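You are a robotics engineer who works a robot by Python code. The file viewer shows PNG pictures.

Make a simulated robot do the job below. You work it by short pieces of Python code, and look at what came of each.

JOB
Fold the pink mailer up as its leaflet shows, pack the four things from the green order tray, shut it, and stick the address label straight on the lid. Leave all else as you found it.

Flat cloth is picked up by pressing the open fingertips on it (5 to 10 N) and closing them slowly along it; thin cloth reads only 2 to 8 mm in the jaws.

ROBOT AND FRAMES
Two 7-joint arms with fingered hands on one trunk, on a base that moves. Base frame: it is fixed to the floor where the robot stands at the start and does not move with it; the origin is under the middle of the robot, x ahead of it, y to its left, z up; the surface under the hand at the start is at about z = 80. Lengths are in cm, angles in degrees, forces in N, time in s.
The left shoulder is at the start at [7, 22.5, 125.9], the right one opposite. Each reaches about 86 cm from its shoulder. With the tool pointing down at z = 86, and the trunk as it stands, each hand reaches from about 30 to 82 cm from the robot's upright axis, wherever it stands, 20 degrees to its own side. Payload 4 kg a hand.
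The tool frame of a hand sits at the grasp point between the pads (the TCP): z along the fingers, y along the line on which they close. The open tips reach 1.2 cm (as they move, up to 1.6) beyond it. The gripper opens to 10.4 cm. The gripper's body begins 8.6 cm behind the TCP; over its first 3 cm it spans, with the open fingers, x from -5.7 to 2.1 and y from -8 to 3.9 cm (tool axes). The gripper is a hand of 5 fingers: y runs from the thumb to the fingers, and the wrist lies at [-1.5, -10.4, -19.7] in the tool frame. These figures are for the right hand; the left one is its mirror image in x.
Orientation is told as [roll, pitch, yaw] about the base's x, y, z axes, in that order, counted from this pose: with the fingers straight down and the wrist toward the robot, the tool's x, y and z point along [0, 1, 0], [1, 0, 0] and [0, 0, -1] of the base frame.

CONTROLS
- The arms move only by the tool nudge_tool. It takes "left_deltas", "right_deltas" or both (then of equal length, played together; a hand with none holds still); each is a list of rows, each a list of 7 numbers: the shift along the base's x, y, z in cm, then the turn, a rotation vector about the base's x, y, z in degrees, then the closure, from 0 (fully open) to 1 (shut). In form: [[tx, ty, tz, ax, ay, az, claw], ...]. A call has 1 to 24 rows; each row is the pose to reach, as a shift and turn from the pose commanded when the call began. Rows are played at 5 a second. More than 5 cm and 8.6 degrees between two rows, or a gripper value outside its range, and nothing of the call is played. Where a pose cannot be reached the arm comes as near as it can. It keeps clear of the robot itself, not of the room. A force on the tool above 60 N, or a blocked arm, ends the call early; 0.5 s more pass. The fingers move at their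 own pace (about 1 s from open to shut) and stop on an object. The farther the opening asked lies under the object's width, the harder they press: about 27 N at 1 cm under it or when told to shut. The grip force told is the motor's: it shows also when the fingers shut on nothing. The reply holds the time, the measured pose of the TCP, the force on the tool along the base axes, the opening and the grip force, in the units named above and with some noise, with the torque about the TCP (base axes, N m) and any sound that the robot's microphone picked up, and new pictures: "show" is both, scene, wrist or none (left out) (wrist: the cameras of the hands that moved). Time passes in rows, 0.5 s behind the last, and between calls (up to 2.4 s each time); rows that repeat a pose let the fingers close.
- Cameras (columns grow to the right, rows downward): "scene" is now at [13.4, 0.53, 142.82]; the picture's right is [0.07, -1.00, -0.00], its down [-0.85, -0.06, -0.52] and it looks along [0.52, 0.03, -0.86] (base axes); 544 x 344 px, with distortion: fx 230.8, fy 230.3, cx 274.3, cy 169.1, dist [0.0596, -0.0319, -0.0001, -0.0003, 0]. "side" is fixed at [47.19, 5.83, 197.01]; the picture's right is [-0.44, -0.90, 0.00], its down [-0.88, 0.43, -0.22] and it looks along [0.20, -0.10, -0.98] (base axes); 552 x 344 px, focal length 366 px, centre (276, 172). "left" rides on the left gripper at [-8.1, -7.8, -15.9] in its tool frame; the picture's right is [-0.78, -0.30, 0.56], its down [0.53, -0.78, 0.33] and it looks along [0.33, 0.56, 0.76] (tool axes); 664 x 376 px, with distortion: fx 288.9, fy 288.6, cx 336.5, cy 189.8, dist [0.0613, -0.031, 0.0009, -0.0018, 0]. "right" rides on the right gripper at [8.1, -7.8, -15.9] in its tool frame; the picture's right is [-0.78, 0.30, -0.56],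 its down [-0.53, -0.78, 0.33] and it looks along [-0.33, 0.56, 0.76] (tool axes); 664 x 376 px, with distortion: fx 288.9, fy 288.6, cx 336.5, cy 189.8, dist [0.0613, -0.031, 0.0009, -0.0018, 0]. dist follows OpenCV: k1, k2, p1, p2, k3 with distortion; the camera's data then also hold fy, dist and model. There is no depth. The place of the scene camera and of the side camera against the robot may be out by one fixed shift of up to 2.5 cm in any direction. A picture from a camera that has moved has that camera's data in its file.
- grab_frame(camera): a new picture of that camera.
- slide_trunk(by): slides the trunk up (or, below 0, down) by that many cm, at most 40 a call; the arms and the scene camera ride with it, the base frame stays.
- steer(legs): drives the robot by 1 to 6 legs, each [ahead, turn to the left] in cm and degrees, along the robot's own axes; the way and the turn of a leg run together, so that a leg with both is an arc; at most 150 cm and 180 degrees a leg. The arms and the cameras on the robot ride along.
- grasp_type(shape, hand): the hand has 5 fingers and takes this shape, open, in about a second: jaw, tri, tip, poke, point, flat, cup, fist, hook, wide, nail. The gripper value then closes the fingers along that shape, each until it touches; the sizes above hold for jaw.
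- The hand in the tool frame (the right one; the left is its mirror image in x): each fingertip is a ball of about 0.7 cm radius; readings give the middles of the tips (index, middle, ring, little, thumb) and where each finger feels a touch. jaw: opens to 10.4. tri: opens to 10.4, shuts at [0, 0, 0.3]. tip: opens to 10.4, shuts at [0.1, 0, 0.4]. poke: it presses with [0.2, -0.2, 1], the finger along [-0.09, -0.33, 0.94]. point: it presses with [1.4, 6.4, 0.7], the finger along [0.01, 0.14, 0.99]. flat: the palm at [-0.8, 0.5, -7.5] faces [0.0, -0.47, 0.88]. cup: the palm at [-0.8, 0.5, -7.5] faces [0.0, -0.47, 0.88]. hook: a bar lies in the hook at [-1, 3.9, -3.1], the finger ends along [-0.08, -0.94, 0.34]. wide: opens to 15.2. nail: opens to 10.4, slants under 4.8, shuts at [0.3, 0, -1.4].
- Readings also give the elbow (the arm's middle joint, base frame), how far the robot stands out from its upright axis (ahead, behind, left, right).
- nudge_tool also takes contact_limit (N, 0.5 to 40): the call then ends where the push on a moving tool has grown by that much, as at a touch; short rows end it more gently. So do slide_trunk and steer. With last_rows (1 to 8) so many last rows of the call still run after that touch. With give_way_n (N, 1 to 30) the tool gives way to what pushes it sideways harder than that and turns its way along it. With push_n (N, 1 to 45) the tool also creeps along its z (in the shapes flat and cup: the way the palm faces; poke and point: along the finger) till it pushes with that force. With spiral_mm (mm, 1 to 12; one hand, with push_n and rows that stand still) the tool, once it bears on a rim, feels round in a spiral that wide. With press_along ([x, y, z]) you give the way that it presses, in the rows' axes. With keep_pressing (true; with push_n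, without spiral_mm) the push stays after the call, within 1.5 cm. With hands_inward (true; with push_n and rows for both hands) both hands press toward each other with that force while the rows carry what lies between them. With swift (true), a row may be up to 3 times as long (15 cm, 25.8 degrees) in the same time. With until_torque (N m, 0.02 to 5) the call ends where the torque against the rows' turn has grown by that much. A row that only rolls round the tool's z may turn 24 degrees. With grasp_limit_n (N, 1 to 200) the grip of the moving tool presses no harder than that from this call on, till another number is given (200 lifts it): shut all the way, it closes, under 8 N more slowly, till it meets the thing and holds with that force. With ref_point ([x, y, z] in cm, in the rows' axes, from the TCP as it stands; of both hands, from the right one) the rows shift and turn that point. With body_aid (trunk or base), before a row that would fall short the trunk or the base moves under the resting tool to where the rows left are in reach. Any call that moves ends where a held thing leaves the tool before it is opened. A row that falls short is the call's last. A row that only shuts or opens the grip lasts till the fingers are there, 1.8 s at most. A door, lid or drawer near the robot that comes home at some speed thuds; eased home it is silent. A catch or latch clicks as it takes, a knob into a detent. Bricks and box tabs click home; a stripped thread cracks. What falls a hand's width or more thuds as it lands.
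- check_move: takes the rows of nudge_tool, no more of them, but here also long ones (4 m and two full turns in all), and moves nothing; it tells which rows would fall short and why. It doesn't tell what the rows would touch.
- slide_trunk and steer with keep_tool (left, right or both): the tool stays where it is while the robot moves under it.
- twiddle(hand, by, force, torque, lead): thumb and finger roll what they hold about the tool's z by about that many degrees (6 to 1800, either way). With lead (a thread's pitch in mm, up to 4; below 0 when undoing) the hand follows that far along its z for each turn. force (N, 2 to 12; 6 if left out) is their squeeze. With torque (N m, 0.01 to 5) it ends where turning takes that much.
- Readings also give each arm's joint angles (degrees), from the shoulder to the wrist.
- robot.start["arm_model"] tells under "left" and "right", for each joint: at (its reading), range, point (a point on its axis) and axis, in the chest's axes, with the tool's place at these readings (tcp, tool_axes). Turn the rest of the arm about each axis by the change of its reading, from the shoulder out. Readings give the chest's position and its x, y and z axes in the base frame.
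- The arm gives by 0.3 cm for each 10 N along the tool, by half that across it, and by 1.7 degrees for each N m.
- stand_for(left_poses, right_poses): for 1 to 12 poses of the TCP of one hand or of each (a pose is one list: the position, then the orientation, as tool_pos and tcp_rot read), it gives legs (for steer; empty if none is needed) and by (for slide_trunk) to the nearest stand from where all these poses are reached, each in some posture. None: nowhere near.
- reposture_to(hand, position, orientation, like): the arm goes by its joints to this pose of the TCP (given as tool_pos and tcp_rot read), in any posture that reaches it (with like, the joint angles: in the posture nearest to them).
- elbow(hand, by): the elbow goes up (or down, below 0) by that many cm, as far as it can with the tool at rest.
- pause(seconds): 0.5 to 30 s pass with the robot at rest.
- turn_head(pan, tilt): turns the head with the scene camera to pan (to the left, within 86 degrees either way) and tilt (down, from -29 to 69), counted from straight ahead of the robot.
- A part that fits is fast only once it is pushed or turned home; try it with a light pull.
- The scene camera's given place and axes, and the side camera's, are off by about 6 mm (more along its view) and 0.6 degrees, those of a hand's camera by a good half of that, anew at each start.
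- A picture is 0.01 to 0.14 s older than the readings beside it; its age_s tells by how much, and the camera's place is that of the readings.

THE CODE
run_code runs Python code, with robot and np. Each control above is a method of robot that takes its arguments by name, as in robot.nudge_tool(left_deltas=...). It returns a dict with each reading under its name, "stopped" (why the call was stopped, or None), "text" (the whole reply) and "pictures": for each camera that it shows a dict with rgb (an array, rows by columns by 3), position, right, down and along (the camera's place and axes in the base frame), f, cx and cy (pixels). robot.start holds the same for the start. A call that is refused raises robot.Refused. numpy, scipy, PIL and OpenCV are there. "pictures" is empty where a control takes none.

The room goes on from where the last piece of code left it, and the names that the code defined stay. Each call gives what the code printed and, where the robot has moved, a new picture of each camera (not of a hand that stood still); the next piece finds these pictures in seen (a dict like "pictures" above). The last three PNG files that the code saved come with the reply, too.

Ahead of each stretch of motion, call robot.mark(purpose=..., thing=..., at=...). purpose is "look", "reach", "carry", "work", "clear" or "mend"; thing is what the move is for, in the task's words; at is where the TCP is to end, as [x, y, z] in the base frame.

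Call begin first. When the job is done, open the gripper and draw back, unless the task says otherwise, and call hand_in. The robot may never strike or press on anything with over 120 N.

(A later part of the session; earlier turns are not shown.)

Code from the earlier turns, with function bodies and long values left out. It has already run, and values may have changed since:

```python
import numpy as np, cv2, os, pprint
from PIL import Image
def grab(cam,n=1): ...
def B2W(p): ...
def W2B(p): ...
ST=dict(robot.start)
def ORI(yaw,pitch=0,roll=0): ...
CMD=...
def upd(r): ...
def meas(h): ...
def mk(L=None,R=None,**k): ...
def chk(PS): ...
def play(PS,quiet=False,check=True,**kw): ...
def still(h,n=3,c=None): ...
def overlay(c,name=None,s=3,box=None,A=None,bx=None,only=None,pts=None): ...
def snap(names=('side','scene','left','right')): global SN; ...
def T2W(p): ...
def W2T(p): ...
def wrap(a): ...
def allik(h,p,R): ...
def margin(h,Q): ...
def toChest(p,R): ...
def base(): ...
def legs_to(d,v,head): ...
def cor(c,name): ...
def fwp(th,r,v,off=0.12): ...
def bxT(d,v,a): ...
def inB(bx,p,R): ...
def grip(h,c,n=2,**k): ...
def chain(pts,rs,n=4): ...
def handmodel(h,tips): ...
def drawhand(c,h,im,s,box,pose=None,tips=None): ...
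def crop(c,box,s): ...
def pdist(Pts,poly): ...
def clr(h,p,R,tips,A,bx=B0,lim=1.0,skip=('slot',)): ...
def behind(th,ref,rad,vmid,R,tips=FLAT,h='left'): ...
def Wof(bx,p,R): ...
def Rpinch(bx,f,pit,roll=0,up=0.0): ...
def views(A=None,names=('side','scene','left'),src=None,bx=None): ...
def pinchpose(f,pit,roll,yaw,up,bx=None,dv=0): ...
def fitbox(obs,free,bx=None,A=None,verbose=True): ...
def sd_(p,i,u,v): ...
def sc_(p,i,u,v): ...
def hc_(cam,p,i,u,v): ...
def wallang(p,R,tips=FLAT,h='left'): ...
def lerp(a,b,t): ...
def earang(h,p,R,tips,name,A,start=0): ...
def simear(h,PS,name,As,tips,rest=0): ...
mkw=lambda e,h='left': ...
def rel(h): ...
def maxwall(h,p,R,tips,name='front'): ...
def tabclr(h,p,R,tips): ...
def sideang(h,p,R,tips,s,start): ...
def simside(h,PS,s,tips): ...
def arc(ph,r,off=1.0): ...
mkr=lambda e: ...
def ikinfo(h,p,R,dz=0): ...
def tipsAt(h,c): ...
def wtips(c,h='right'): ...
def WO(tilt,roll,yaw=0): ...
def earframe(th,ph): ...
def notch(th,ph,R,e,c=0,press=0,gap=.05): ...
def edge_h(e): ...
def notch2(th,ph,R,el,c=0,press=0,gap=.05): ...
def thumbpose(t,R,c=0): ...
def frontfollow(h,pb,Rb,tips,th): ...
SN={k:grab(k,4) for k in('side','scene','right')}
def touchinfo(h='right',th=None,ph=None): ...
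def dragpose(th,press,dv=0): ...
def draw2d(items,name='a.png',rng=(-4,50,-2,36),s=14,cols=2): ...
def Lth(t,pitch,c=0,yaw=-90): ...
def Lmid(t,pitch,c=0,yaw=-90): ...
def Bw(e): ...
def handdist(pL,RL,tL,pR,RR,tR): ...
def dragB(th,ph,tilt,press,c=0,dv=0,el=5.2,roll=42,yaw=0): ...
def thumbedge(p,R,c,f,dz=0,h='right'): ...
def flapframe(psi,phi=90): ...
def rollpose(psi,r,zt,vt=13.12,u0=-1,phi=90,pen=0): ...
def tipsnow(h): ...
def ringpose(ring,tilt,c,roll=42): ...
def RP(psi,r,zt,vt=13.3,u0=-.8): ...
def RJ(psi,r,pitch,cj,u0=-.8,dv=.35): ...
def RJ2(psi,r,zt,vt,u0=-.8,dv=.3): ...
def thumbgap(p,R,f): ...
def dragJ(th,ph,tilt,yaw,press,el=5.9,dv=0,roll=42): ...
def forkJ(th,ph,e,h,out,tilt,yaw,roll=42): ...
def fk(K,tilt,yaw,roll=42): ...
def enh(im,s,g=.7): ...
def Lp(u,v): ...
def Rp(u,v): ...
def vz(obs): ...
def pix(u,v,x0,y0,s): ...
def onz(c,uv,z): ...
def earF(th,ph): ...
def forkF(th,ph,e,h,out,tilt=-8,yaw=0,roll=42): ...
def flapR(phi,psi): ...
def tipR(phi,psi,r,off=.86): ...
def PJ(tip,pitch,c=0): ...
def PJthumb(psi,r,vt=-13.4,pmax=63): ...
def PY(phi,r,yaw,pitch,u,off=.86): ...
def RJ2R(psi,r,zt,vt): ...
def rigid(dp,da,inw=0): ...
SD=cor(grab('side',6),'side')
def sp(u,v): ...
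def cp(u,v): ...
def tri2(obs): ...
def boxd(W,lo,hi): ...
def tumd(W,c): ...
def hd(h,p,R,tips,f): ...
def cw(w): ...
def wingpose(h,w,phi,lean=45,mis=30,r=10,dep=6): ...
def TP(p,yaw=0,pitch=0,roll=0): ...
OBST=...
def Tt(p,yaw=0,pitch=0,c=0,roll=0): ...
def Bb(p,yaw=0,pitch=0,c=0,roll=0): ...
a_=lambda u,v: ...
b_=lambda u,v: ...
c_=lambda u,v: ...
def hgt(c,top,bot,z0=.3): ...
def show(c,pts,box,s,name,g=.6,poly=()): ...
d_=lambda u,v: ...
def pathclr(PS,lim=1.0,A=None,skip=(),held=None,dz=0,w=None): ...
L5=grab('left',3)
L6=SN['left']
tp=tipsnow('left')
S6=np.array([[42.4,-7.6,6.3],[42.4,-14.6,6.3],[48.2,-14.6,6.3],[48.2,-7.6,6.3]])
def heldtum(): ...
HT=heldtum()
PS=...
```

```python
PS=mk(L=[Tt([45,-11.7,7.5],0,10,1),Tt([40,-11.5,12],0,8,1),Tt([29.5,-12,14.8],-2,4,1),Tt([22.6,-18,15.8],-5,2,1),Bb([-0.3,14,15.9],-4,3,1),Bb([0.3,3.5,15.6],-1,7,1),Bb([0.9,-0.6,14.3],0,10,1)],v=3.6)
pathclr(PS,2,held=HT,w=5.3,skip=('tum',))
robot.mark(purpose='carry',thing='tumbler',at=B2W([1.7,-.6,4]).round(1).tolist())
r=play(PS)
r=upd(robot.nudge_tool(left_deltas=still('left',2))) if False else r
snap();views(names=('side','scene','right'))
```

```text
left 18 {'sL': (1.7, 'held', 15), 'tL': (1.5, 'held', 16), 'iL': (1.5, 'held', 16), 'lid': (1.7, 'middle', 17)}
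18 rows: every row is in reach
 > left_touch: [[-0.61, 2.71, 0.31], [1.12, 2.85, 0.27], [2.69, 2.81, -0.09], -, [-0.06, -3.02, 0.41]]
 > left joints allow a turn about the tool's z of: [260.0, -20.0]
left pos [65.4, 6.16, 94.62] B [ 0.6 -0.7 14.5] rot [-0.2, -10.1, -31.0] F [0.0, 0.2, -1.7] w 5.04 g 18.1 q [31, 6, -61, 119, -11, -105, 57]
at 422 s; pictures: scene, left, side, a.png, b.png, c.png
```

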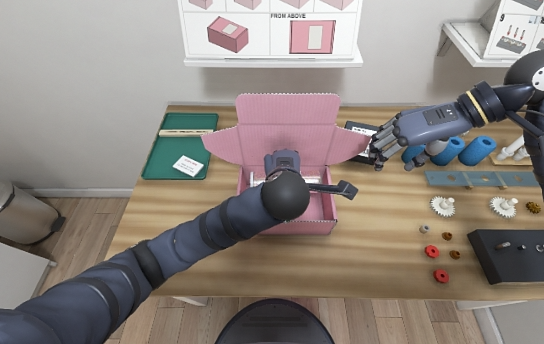

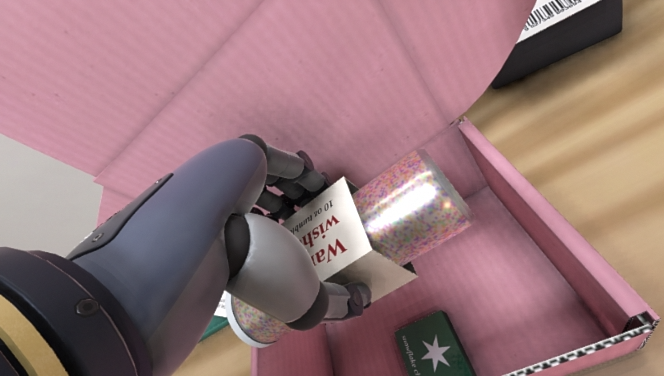

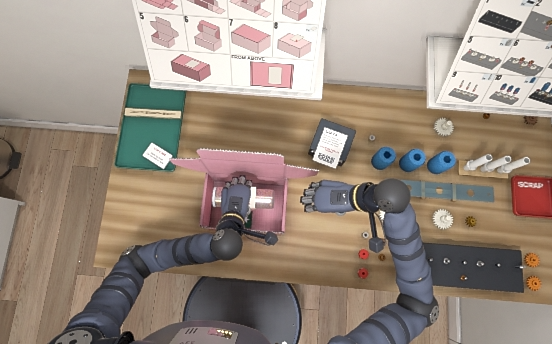

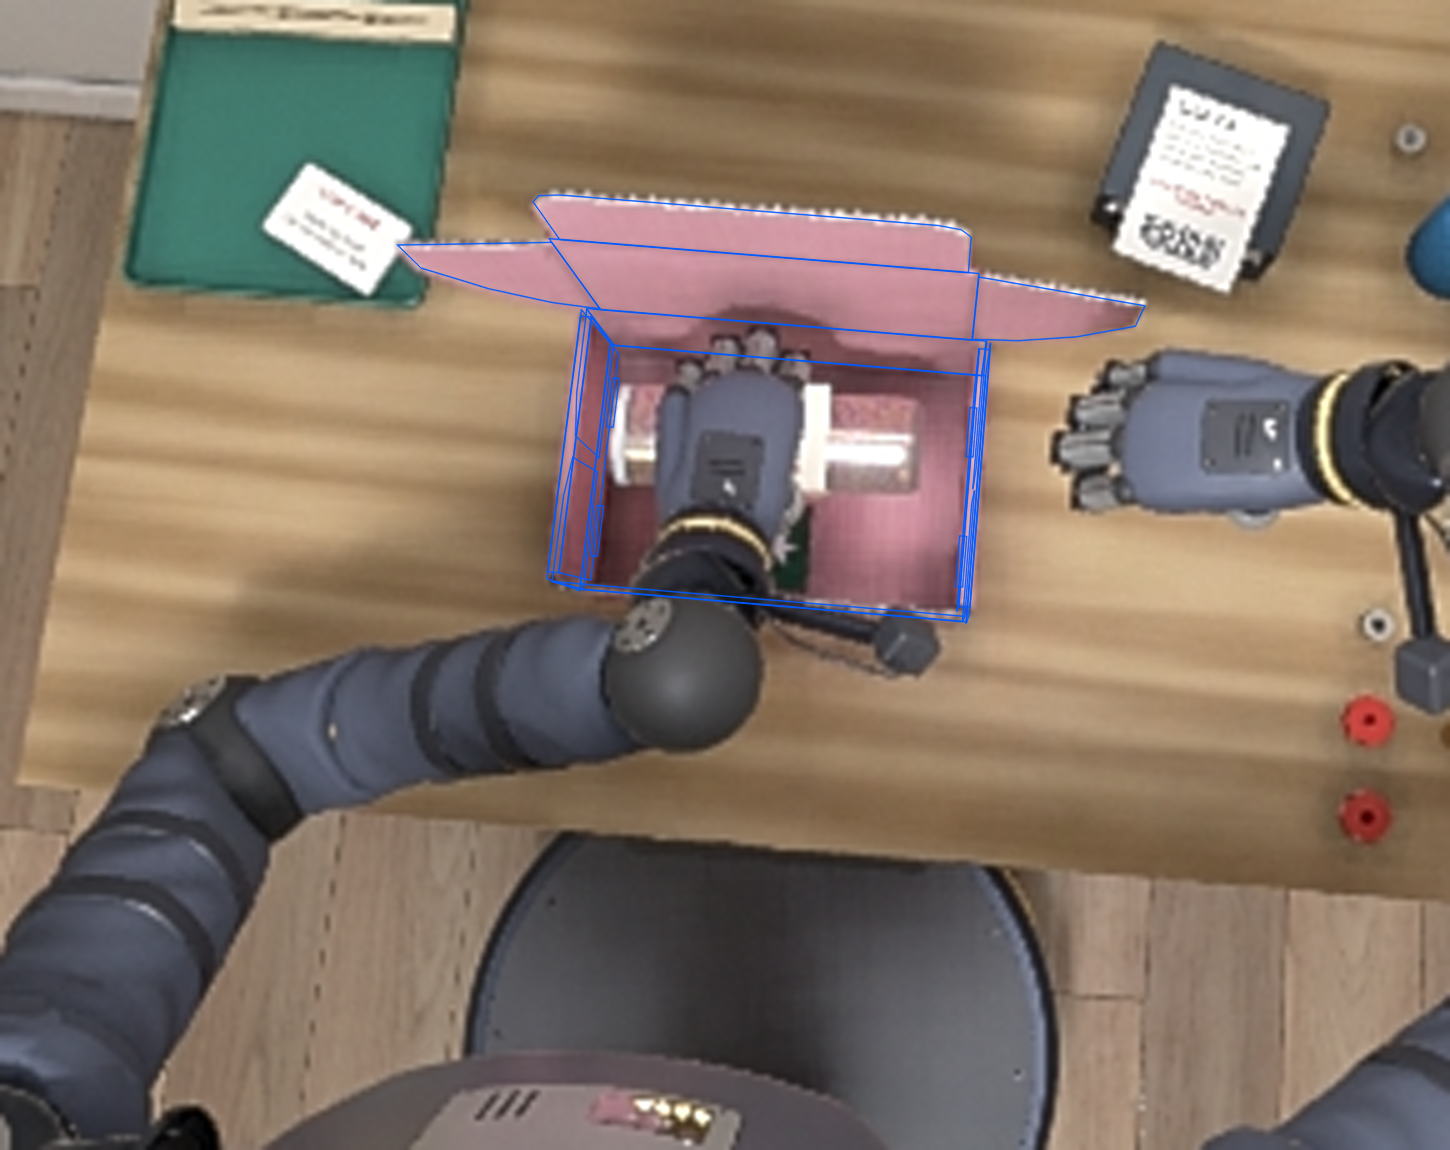

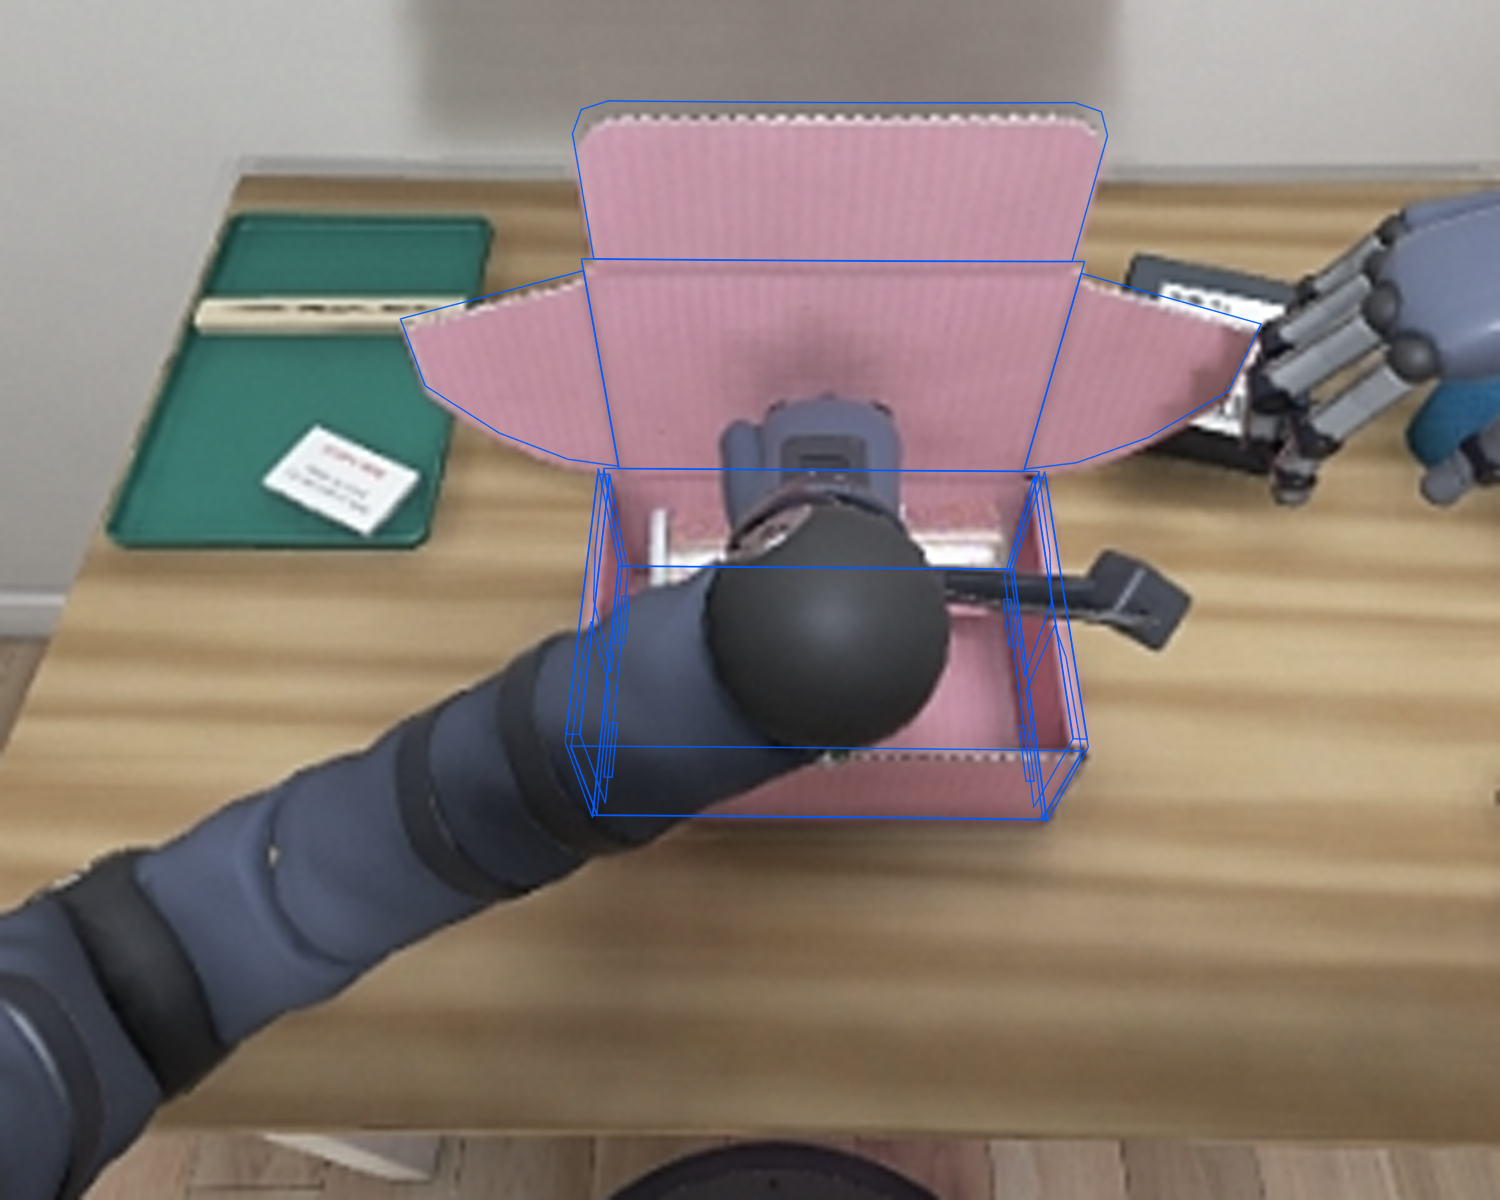

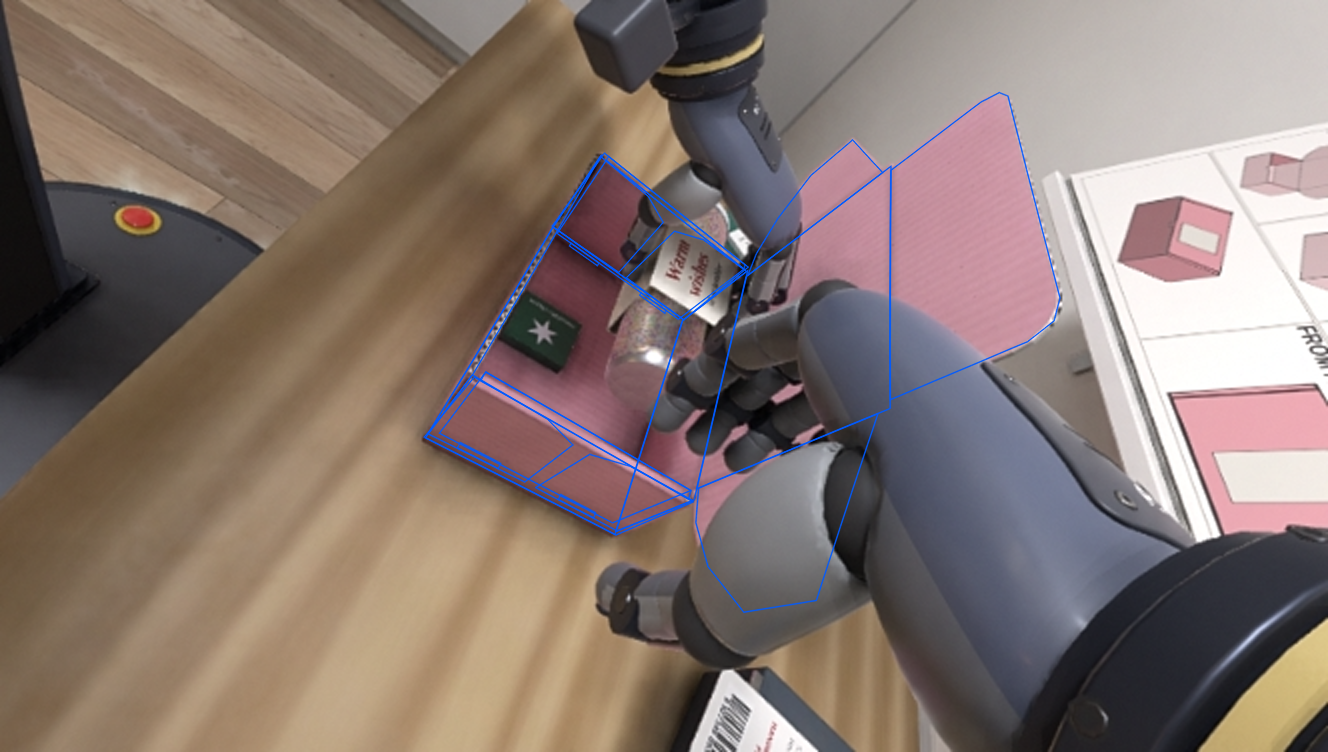

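```python
r=play(mk(L=[Bb([1.5,-0.6,10],0,11,1),Bb([1.75,-0.6,5.0],0,11,1)],v=2.2),quiet=False)
if not r['stopped']:
    r=play(mk(L=[Bb([1.75,-0.6,3.7],0,11,1)],v=.6,ease=False),contact_limit=3)
snap();views(names=('left','right'))
```

```text
6 rows: every row is in reach
 > left_touch: [[-0.61, 2.86, 0.28], [1.09, 2.8, 0.26], [2.68, 2.79, 0.03], -, [-0.06, -3.04, 0.37]]
 > left joints allow a turn about the tool's z of: [260.0, -40.0]
left pos [66.41, 5.7, 85.09] B [ 1.7 -0.5  5. ] rot [-0.3, -10.9, -30.7] F [-0.6, -0.1, -1.6] w 5.04 g 17.5 q [25, 10, -65, 109, -17, -89, 64]
3 rows: every row is in reach
STOPPED: stopped in row 3 (left hand): the force on the tool changed by as much as was asked; the commanded pose now lies on the row's line, as far along as the tool got
 > left_touch: [[-0.63, 2.77, 0.3], [1.16, 2.85, 0.3], [2.64, 2.85, -0.06], -, [0.03, -2.95, 0.41]]
 > left joints allow a turn about the tool's z of: [260.0, -40.0]
 > stopped in row 3 (left hand): the force on the tool changed by as much as was asked; the commanded pose now lies on the row's line, as far along as the tool got
left pos [66.5, 5.61, 84.43] B [ 1.9 -0.6  4.3] rot [-0.3, -10.9, -30.7] F [-0.3, -1.0, -1.7] w 5.04 g 18.2 q [24, 10, -65, 108, -17, -88, 65]
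at 425 s; pictures: scene, left, side, a.png, b.png
```

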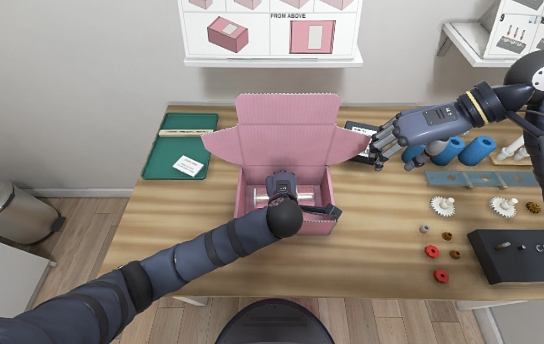

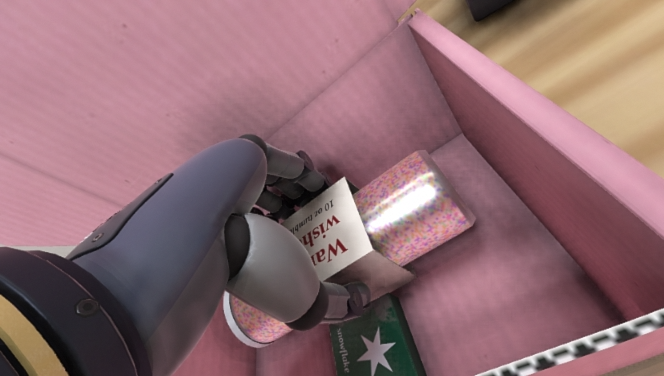

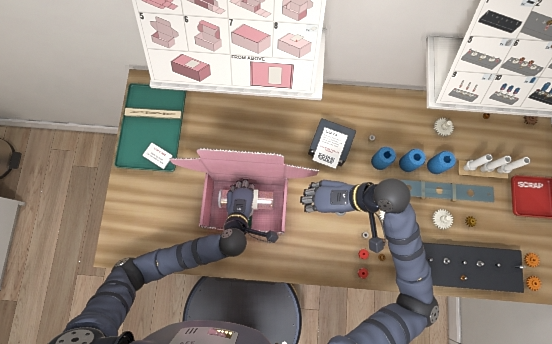

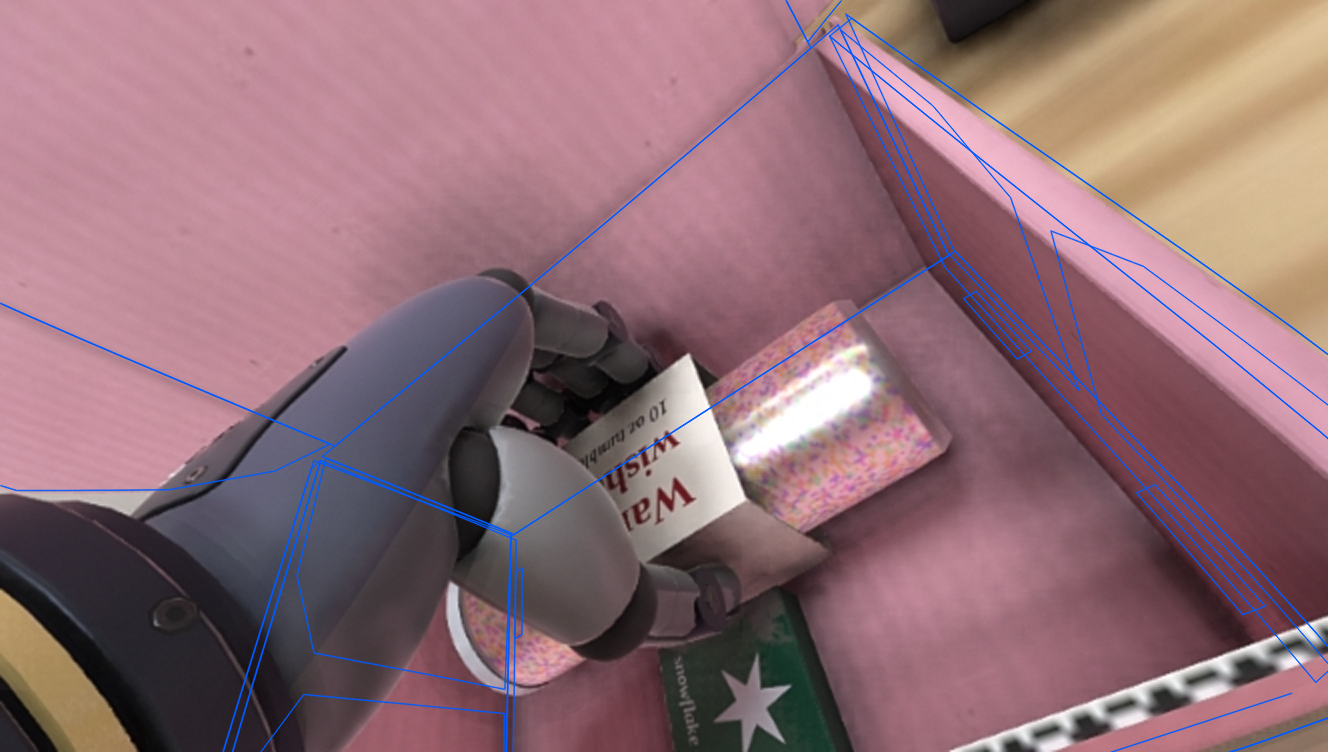

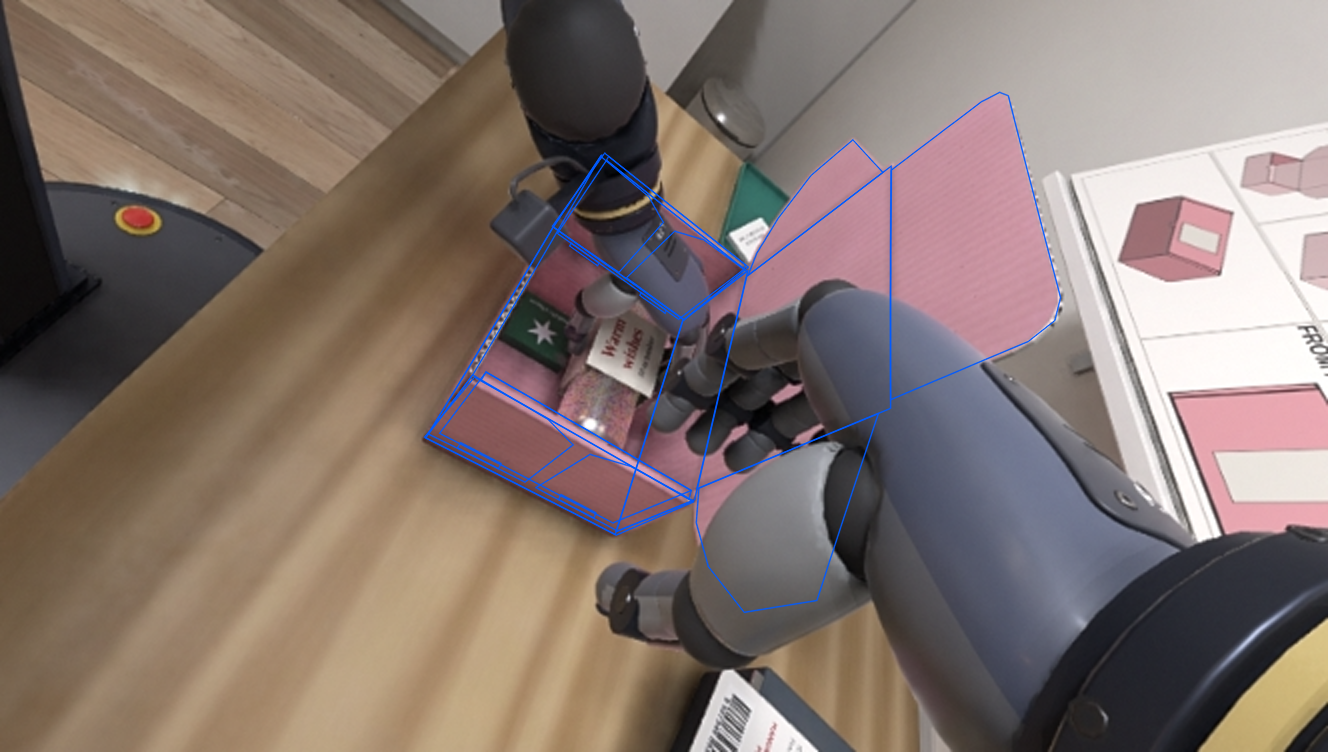

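```python
SD2=cor(grab('side',4),'side');SC2=cor(grab('scene',6),'scene');R2=grab('right',6)
Image.fromarray(enh(SC2['rgb'][145:185,160:215],22,.8)).save('a.png')
Image.fromarray(enh(R2['rgb'][95:140,352:402],22,.8)).save('b.png')
Image.fromarray(enh(L5['rgb'][285:376,410:560],8,.8)).save('c.png')
e_=lambda u,v:pix(u,v,0,0,2)
for z in(.8,1.1,1.4):
    print(z,[W2T(onz(L5,e_(*q),z)).round(2)[:2] for q in((857,601),(1037,621),(1050,748),(858,711))])
    print('  side',[W2T(onz(SD,sp(*q),z)).round(2)[:2] for q in((622,872),(765,1190),(507,1025))])
```

```text
0.8 [array([ 41.28, -11.52]), array([ 37.3 , -19.07]), array([ 32.73, -16.63]), array([36.52, -9.02])]
  side [array([ 40.89, -11.92]), array([ 32.27, -17.16]), array([36.31, -9.45])]
1.1 [array([ 41.22, -11.6 ]), array([ 37.27, -19.09]), array([ 32.75, -16.67]), array([36.51, -9.13])]
  side [array([ 40.81, -12.04]), array([ 32.21, -17.26]), array([36.24, -9.57])]
1.4 [array([ 41.16, -11.69]), array([ 37.25, -19.11]), array([ 32.76, -16.71]), array([36.49, -9.24])]
  side [array([ 40.72, -12.15]), array([ 32.14, -17.36]), array([36.17, -9.69])]
at 425 s; pictures: a.png, b.png, c.png
```

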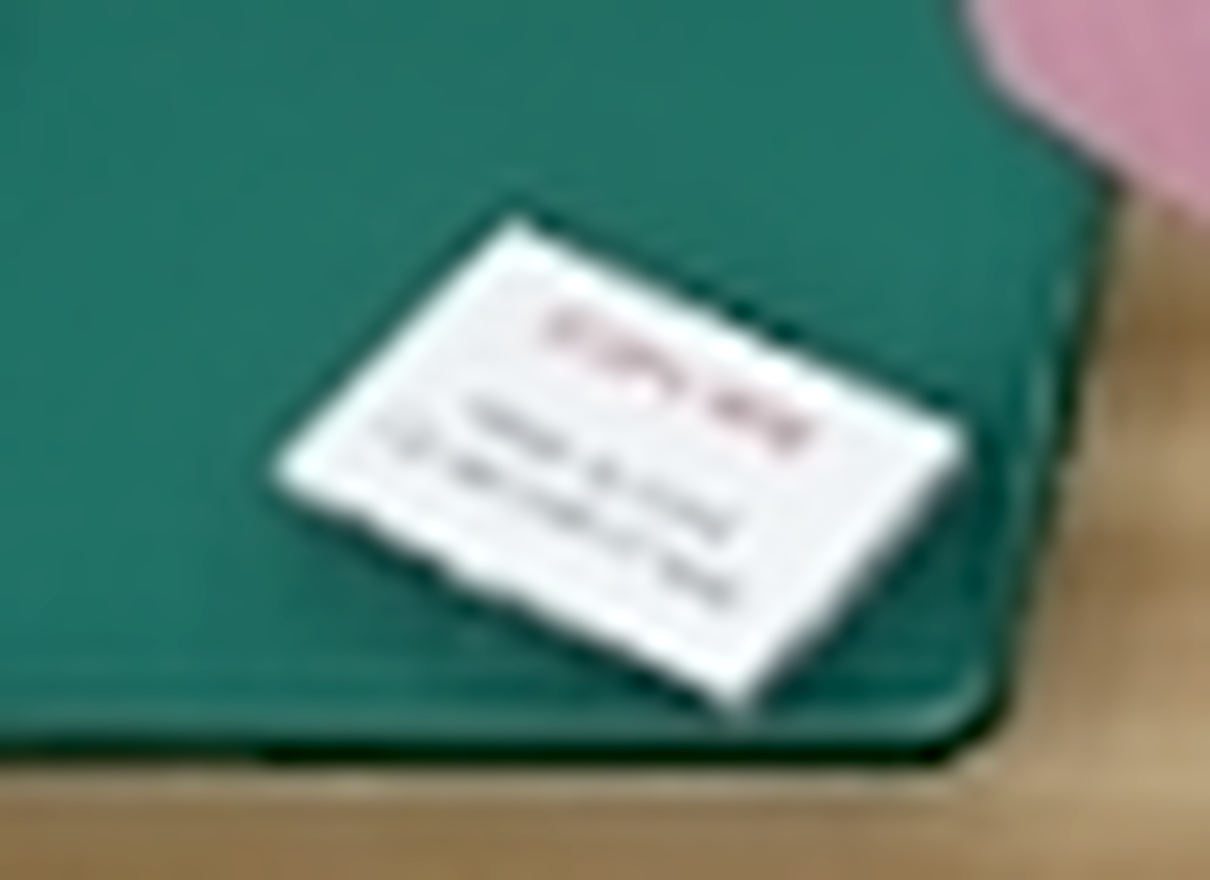

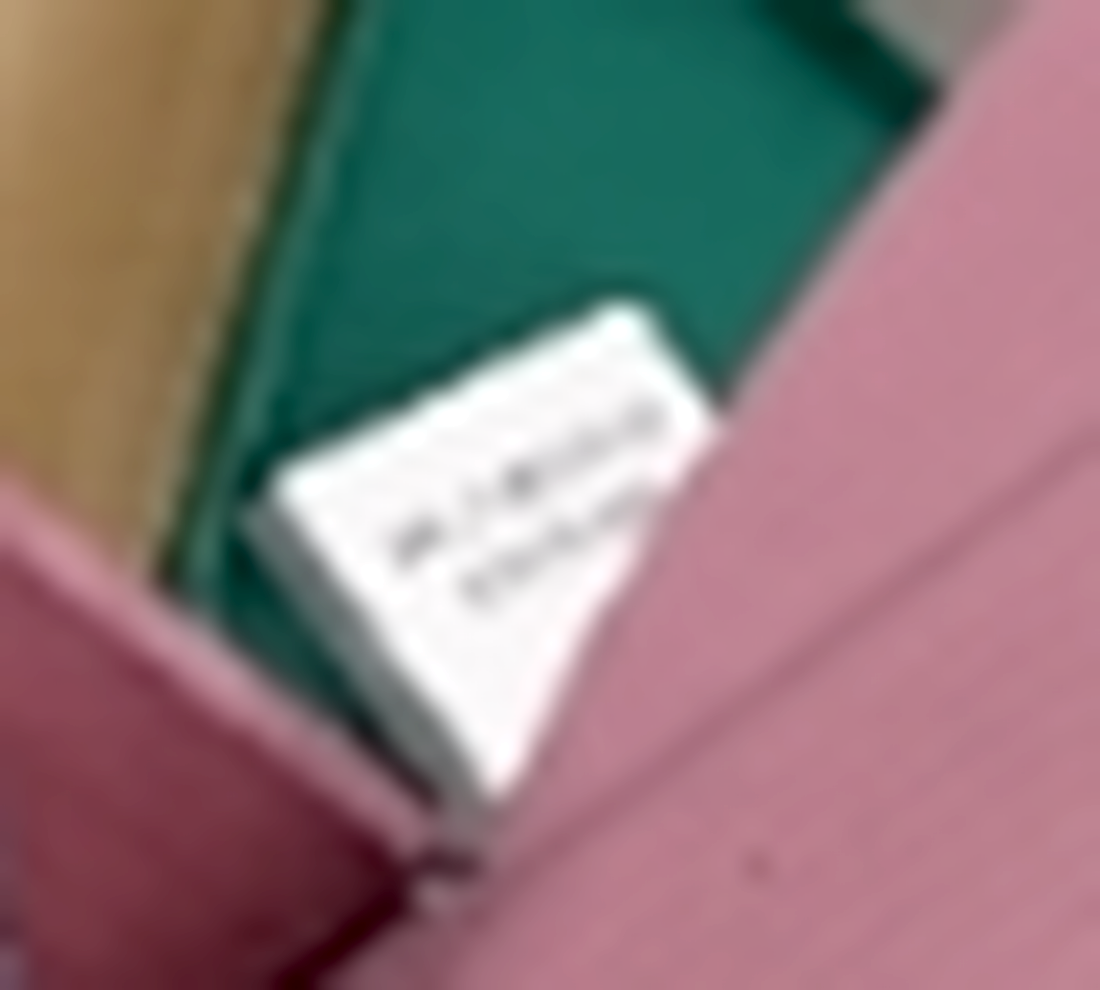

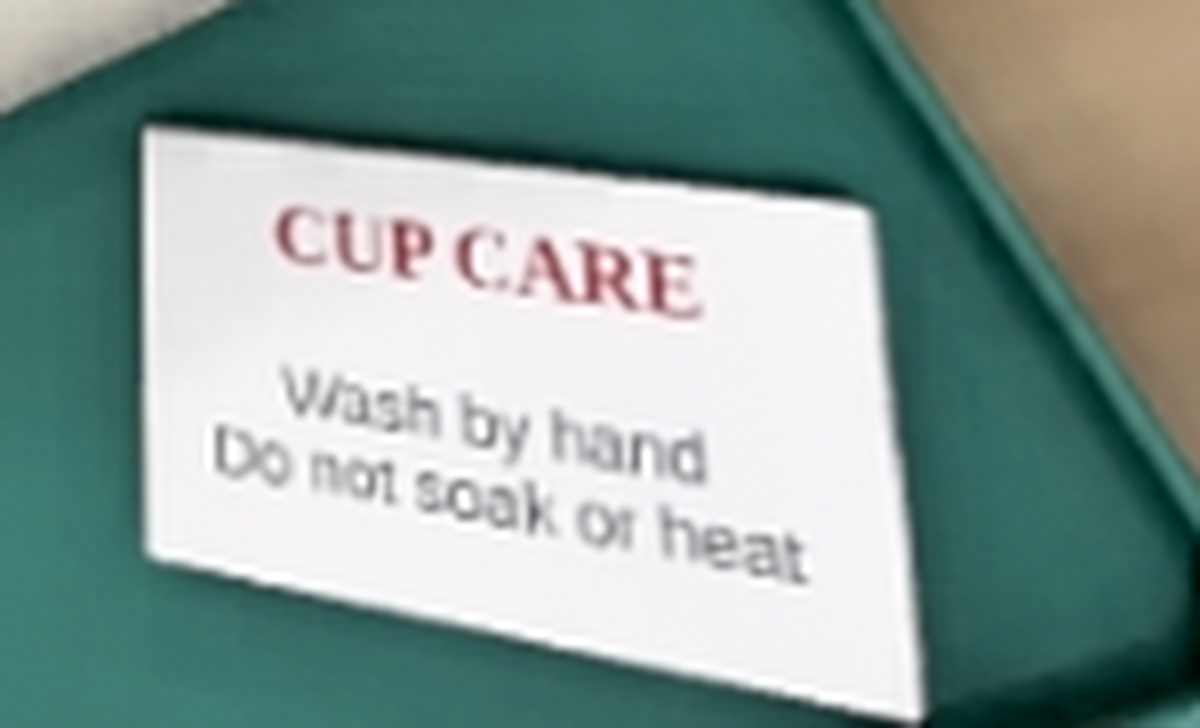

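```python
robot.mark(purpose='clear',thing='tumbler',at=np.round(CMD['left'][0],1).tolist())
r=grip('left',.385,1,grasp_limit_n=200)
del OBST['tum']
OBST['tumB']=lambda T:tumd(W2B(T2W(T)),[1.8,0,3.2])
PS=mk(L=[Bb([1.6,-0.6,8.5],0,11,.385),Bb([0.3,2,13],-2,8,.385),Bb([-0.4,13,14],-10,4,.385),Tt([23,-18.5,12.5],-20,2,.385),Tt([32,-14.3,8],-27,1.5,.385),Tt([36.8,-14.2,3.6],-27,1.5,.385)],v=3.8)
pathclr(PS,1.5)
robot.mark(purpose='reach',thing='cup care card',at=T2W([36.8,-14.2,1.6]).round(1).tolist())
r=play(PS)
snap();L7=grab('left',3);tp=tipsnow('left');print(W2T(tp))
CARD=np.array([[41.2,-11.65,1.3],[37.25,-19.1,1.3],[32.6,-16.75,1.3],[36.5,-9.25,1.3]])
show(L7,list(tp)+[t-[0,0,W2T(t)[2]-1.3] for t in tp],(240,130,480,376),5,'a.png',g=.9,poly=[T2W(CARD)]);overlay(SN['right'],'b.png',s=2)
```

```text
> left_mean force: [0.2, 0.01, -0.52]
 > right_mean force: [-0.09, -0.03, -0.03]
 > left joints allow a turn about the tool's z of: [260.0, -40.0]
left pos [66.37, 5.57, 84.53] B [ 1.8 -0.7  4.4] rot [-0.3, -11.0, -30.7] F [0.2, 0.7, 0.6] w 6.48 g 0.1 q [24, 10, -65, 108, -17, -88, 65]
left 16 {'tumB': (0.1, 'thumb', 0), 'back': (0.6, 'middle', 0), 'lid': (0.5, 'middle', 0)}
16 rows: every row is in reach
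 > left joints allow a turn about the tool's z of: [110.0, -190.0]
left pos [93.17, 26.79, 83.53] B [14.  31.3  3.4] rot [-0.1, -1.8, -57.6] F [-0.2, -0.3, -0.5] w 6.48 g 0.1 q [28, 46, -35, 89, 56, -52, -6]
[[ 39.76 -16.45   3.23]
 [ 40.5  -14.93   3.29]
 [ 41.29 -13.61   3.71]
 [ 42.16 -12.17   4.81]
 [ 32.89 -12.26   3.14]]
at 430 s; pictures: scene, left, side, a.png, b.png
```

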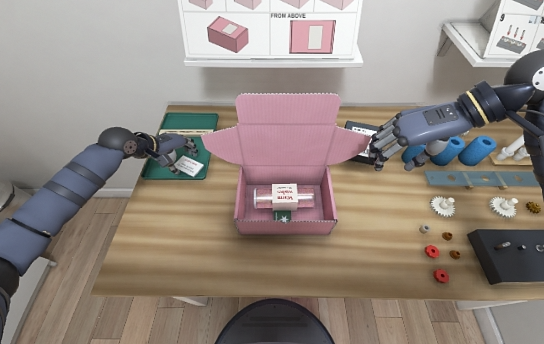

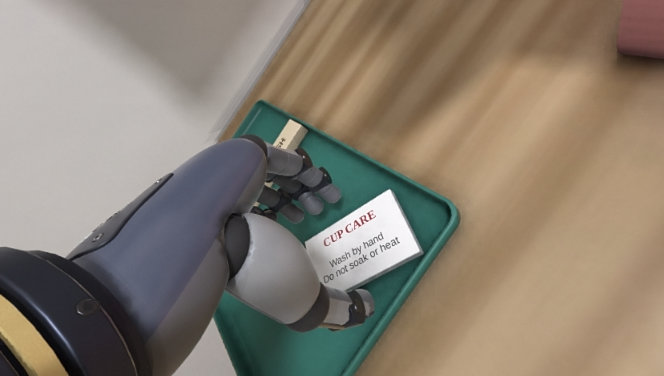

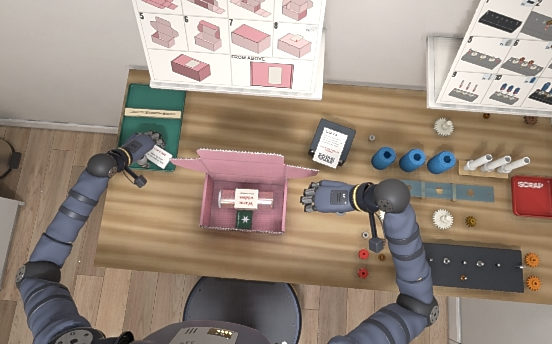

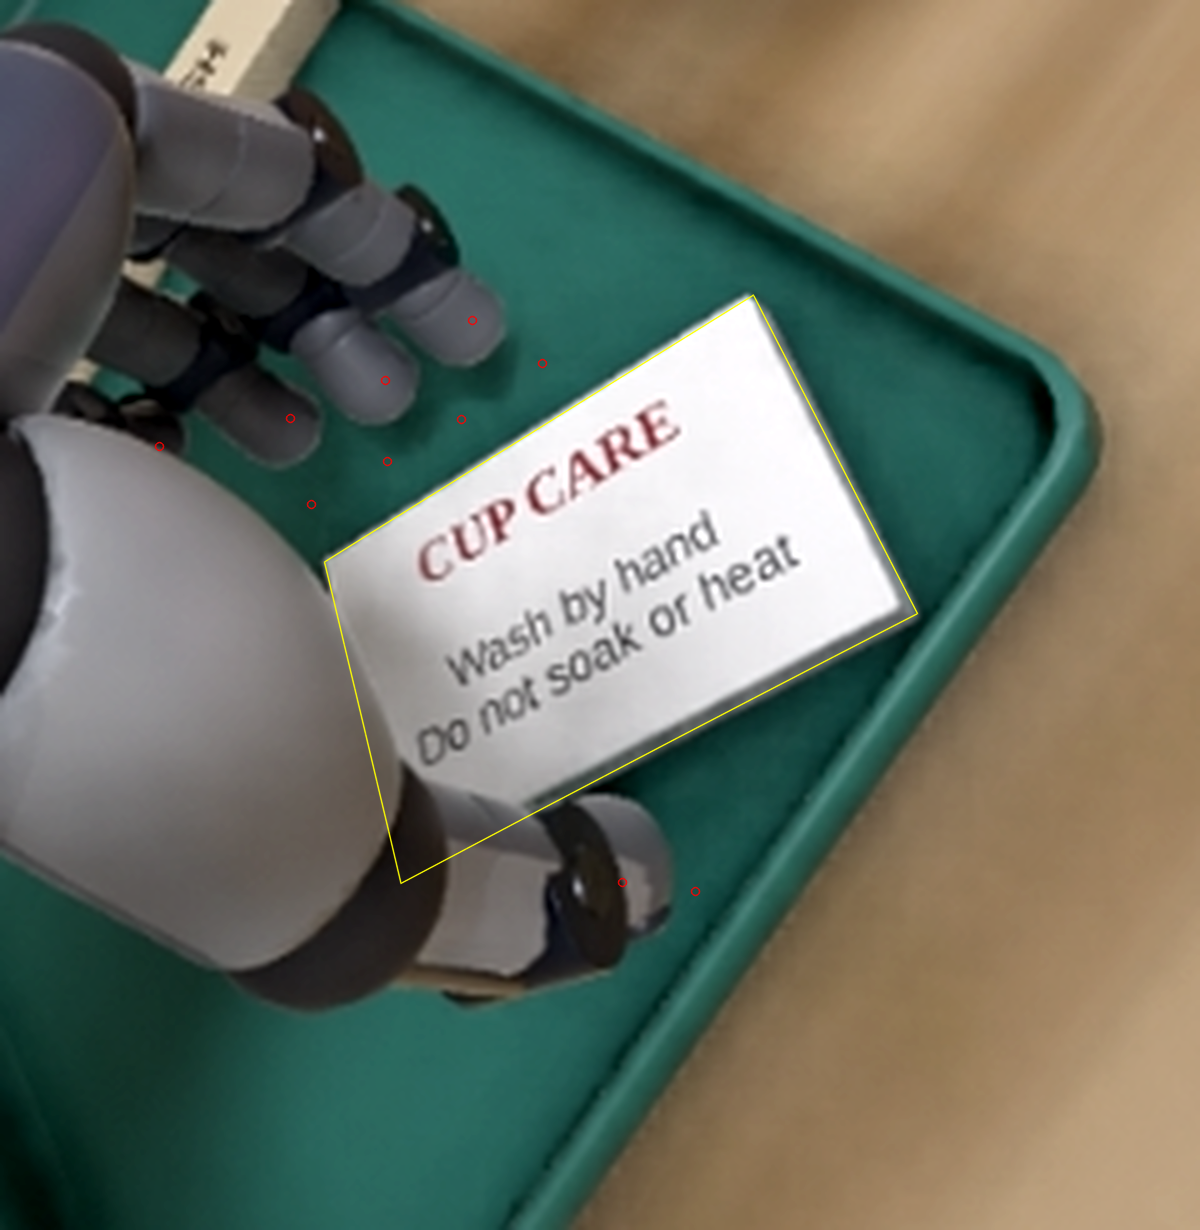

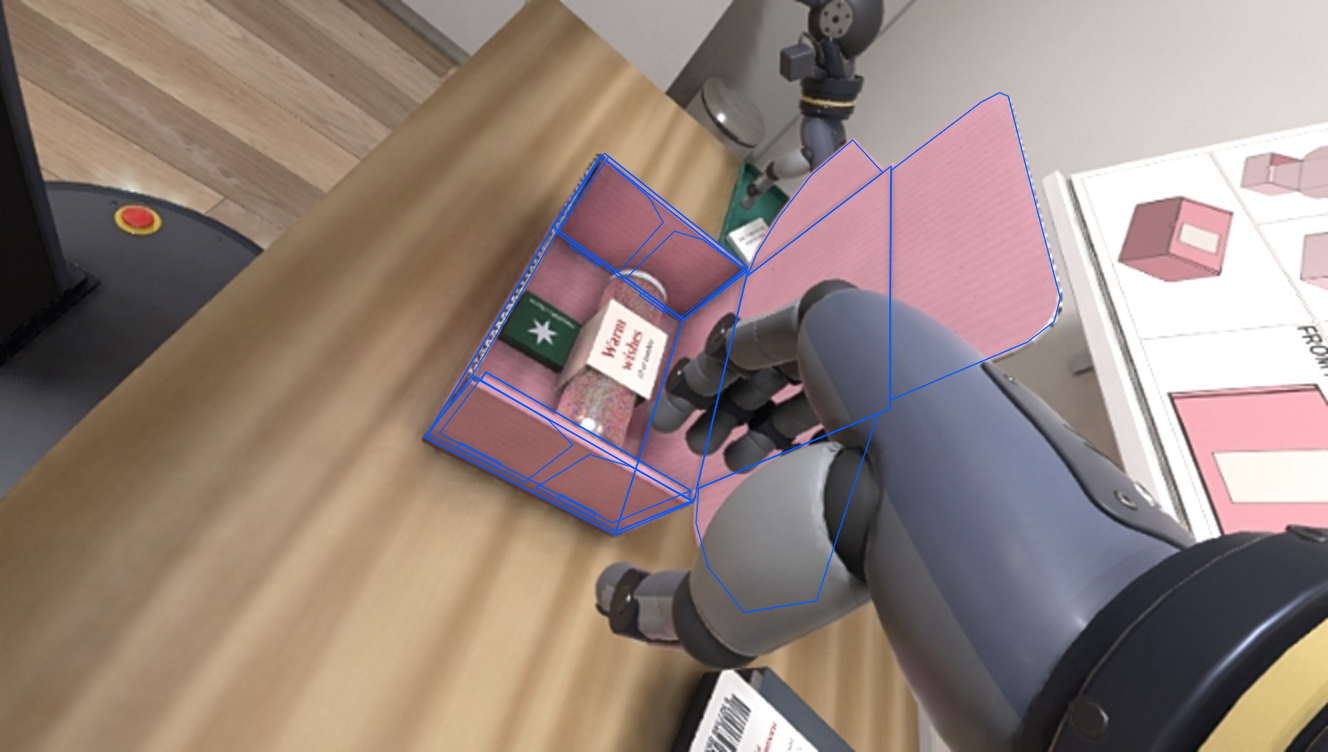

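```python
r=play(mk(L=[Tt([37.15,-14.45,2.6],-27,.8,.425),Tt([37.15,-14.45,1.3],-27,.8,.425)],v=.55,ease=False),contact_limit=2)
print(W2T(tipsnow('left')),W2T(meas('left')[0]))
r=grip('left',1,2,grasp_limit_n=7)
L7=grab('left',3);tp=tipsnow('left');print(W2T(tp),W2T(meas('left')[0]))
show(L7,list(tp),(240,130,480,376),5,'a.png',g=.9)
```

```text
5 rows: every row is in reach
STOPPED: stopped in row 5 (left hand): the force on the tool changed by as much as was asked; the commanded pose now lies on the row's line, as far along as the tool got
 > left joints allow a turn about the tool's z of: [90.0, -180.0]
 > stopped in row 5 (left hand): the force on the tool changed by as much as was asked; the commanded pose now lies on the row's line, as far along as the tool got
left pos [93.24, 26.29, 81.66] B [14.3 30.9  1.6] rot [0.0, -0.9, -57.5] F [-0.3, 0.0, 0.4] w 6.05 g 0.1 q [29, 43, -36, 85, 55, -51, -7]
[[ 39.89 -16.71   1.34]
 [ 40.75 -15.22   1.34]
 [ 41.43 -13.76   1.72]
 [ 42.29 -12.52   2.94]
 [ 33.55 -12.75   1.33]] [ 36.85 -14.52   1.66]
 > left_mean force: [-0.44, 0.18, 0.81]
 > left_touch: [[-0.59, 2.51, 0.47], [1.11, 2.38, 0.51], [2.71, 2.43, 0.47], -, [-0.13, -2.66, 0.46]]
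 > right_mean force: [0.05, 0.06, 0.14]
 > left joints allow a turn about the tool's z of: [90.0, -180.0]
left pos [93.25, 26.29, 81.78] B [14.3 30.9  1.7] rot [0.0, -1.0, -57.5] F [-0.2, 1.2, 0.7] w 4.66 g 7.1 q [29, 43, -36, 85, 55, -51, -7]
[[ 39.33 -16.4    1.38]
 [ 40.02 -14.91   1.48]
 [ 40.51 -13.25   1.73]
 [ 41.29 -11.89   3.03]
 [ 33.96 -13.12   1.39]] [ 36.86 -14.51   1.78]
at 433 s; pictures: scene, left, side, a.png
```

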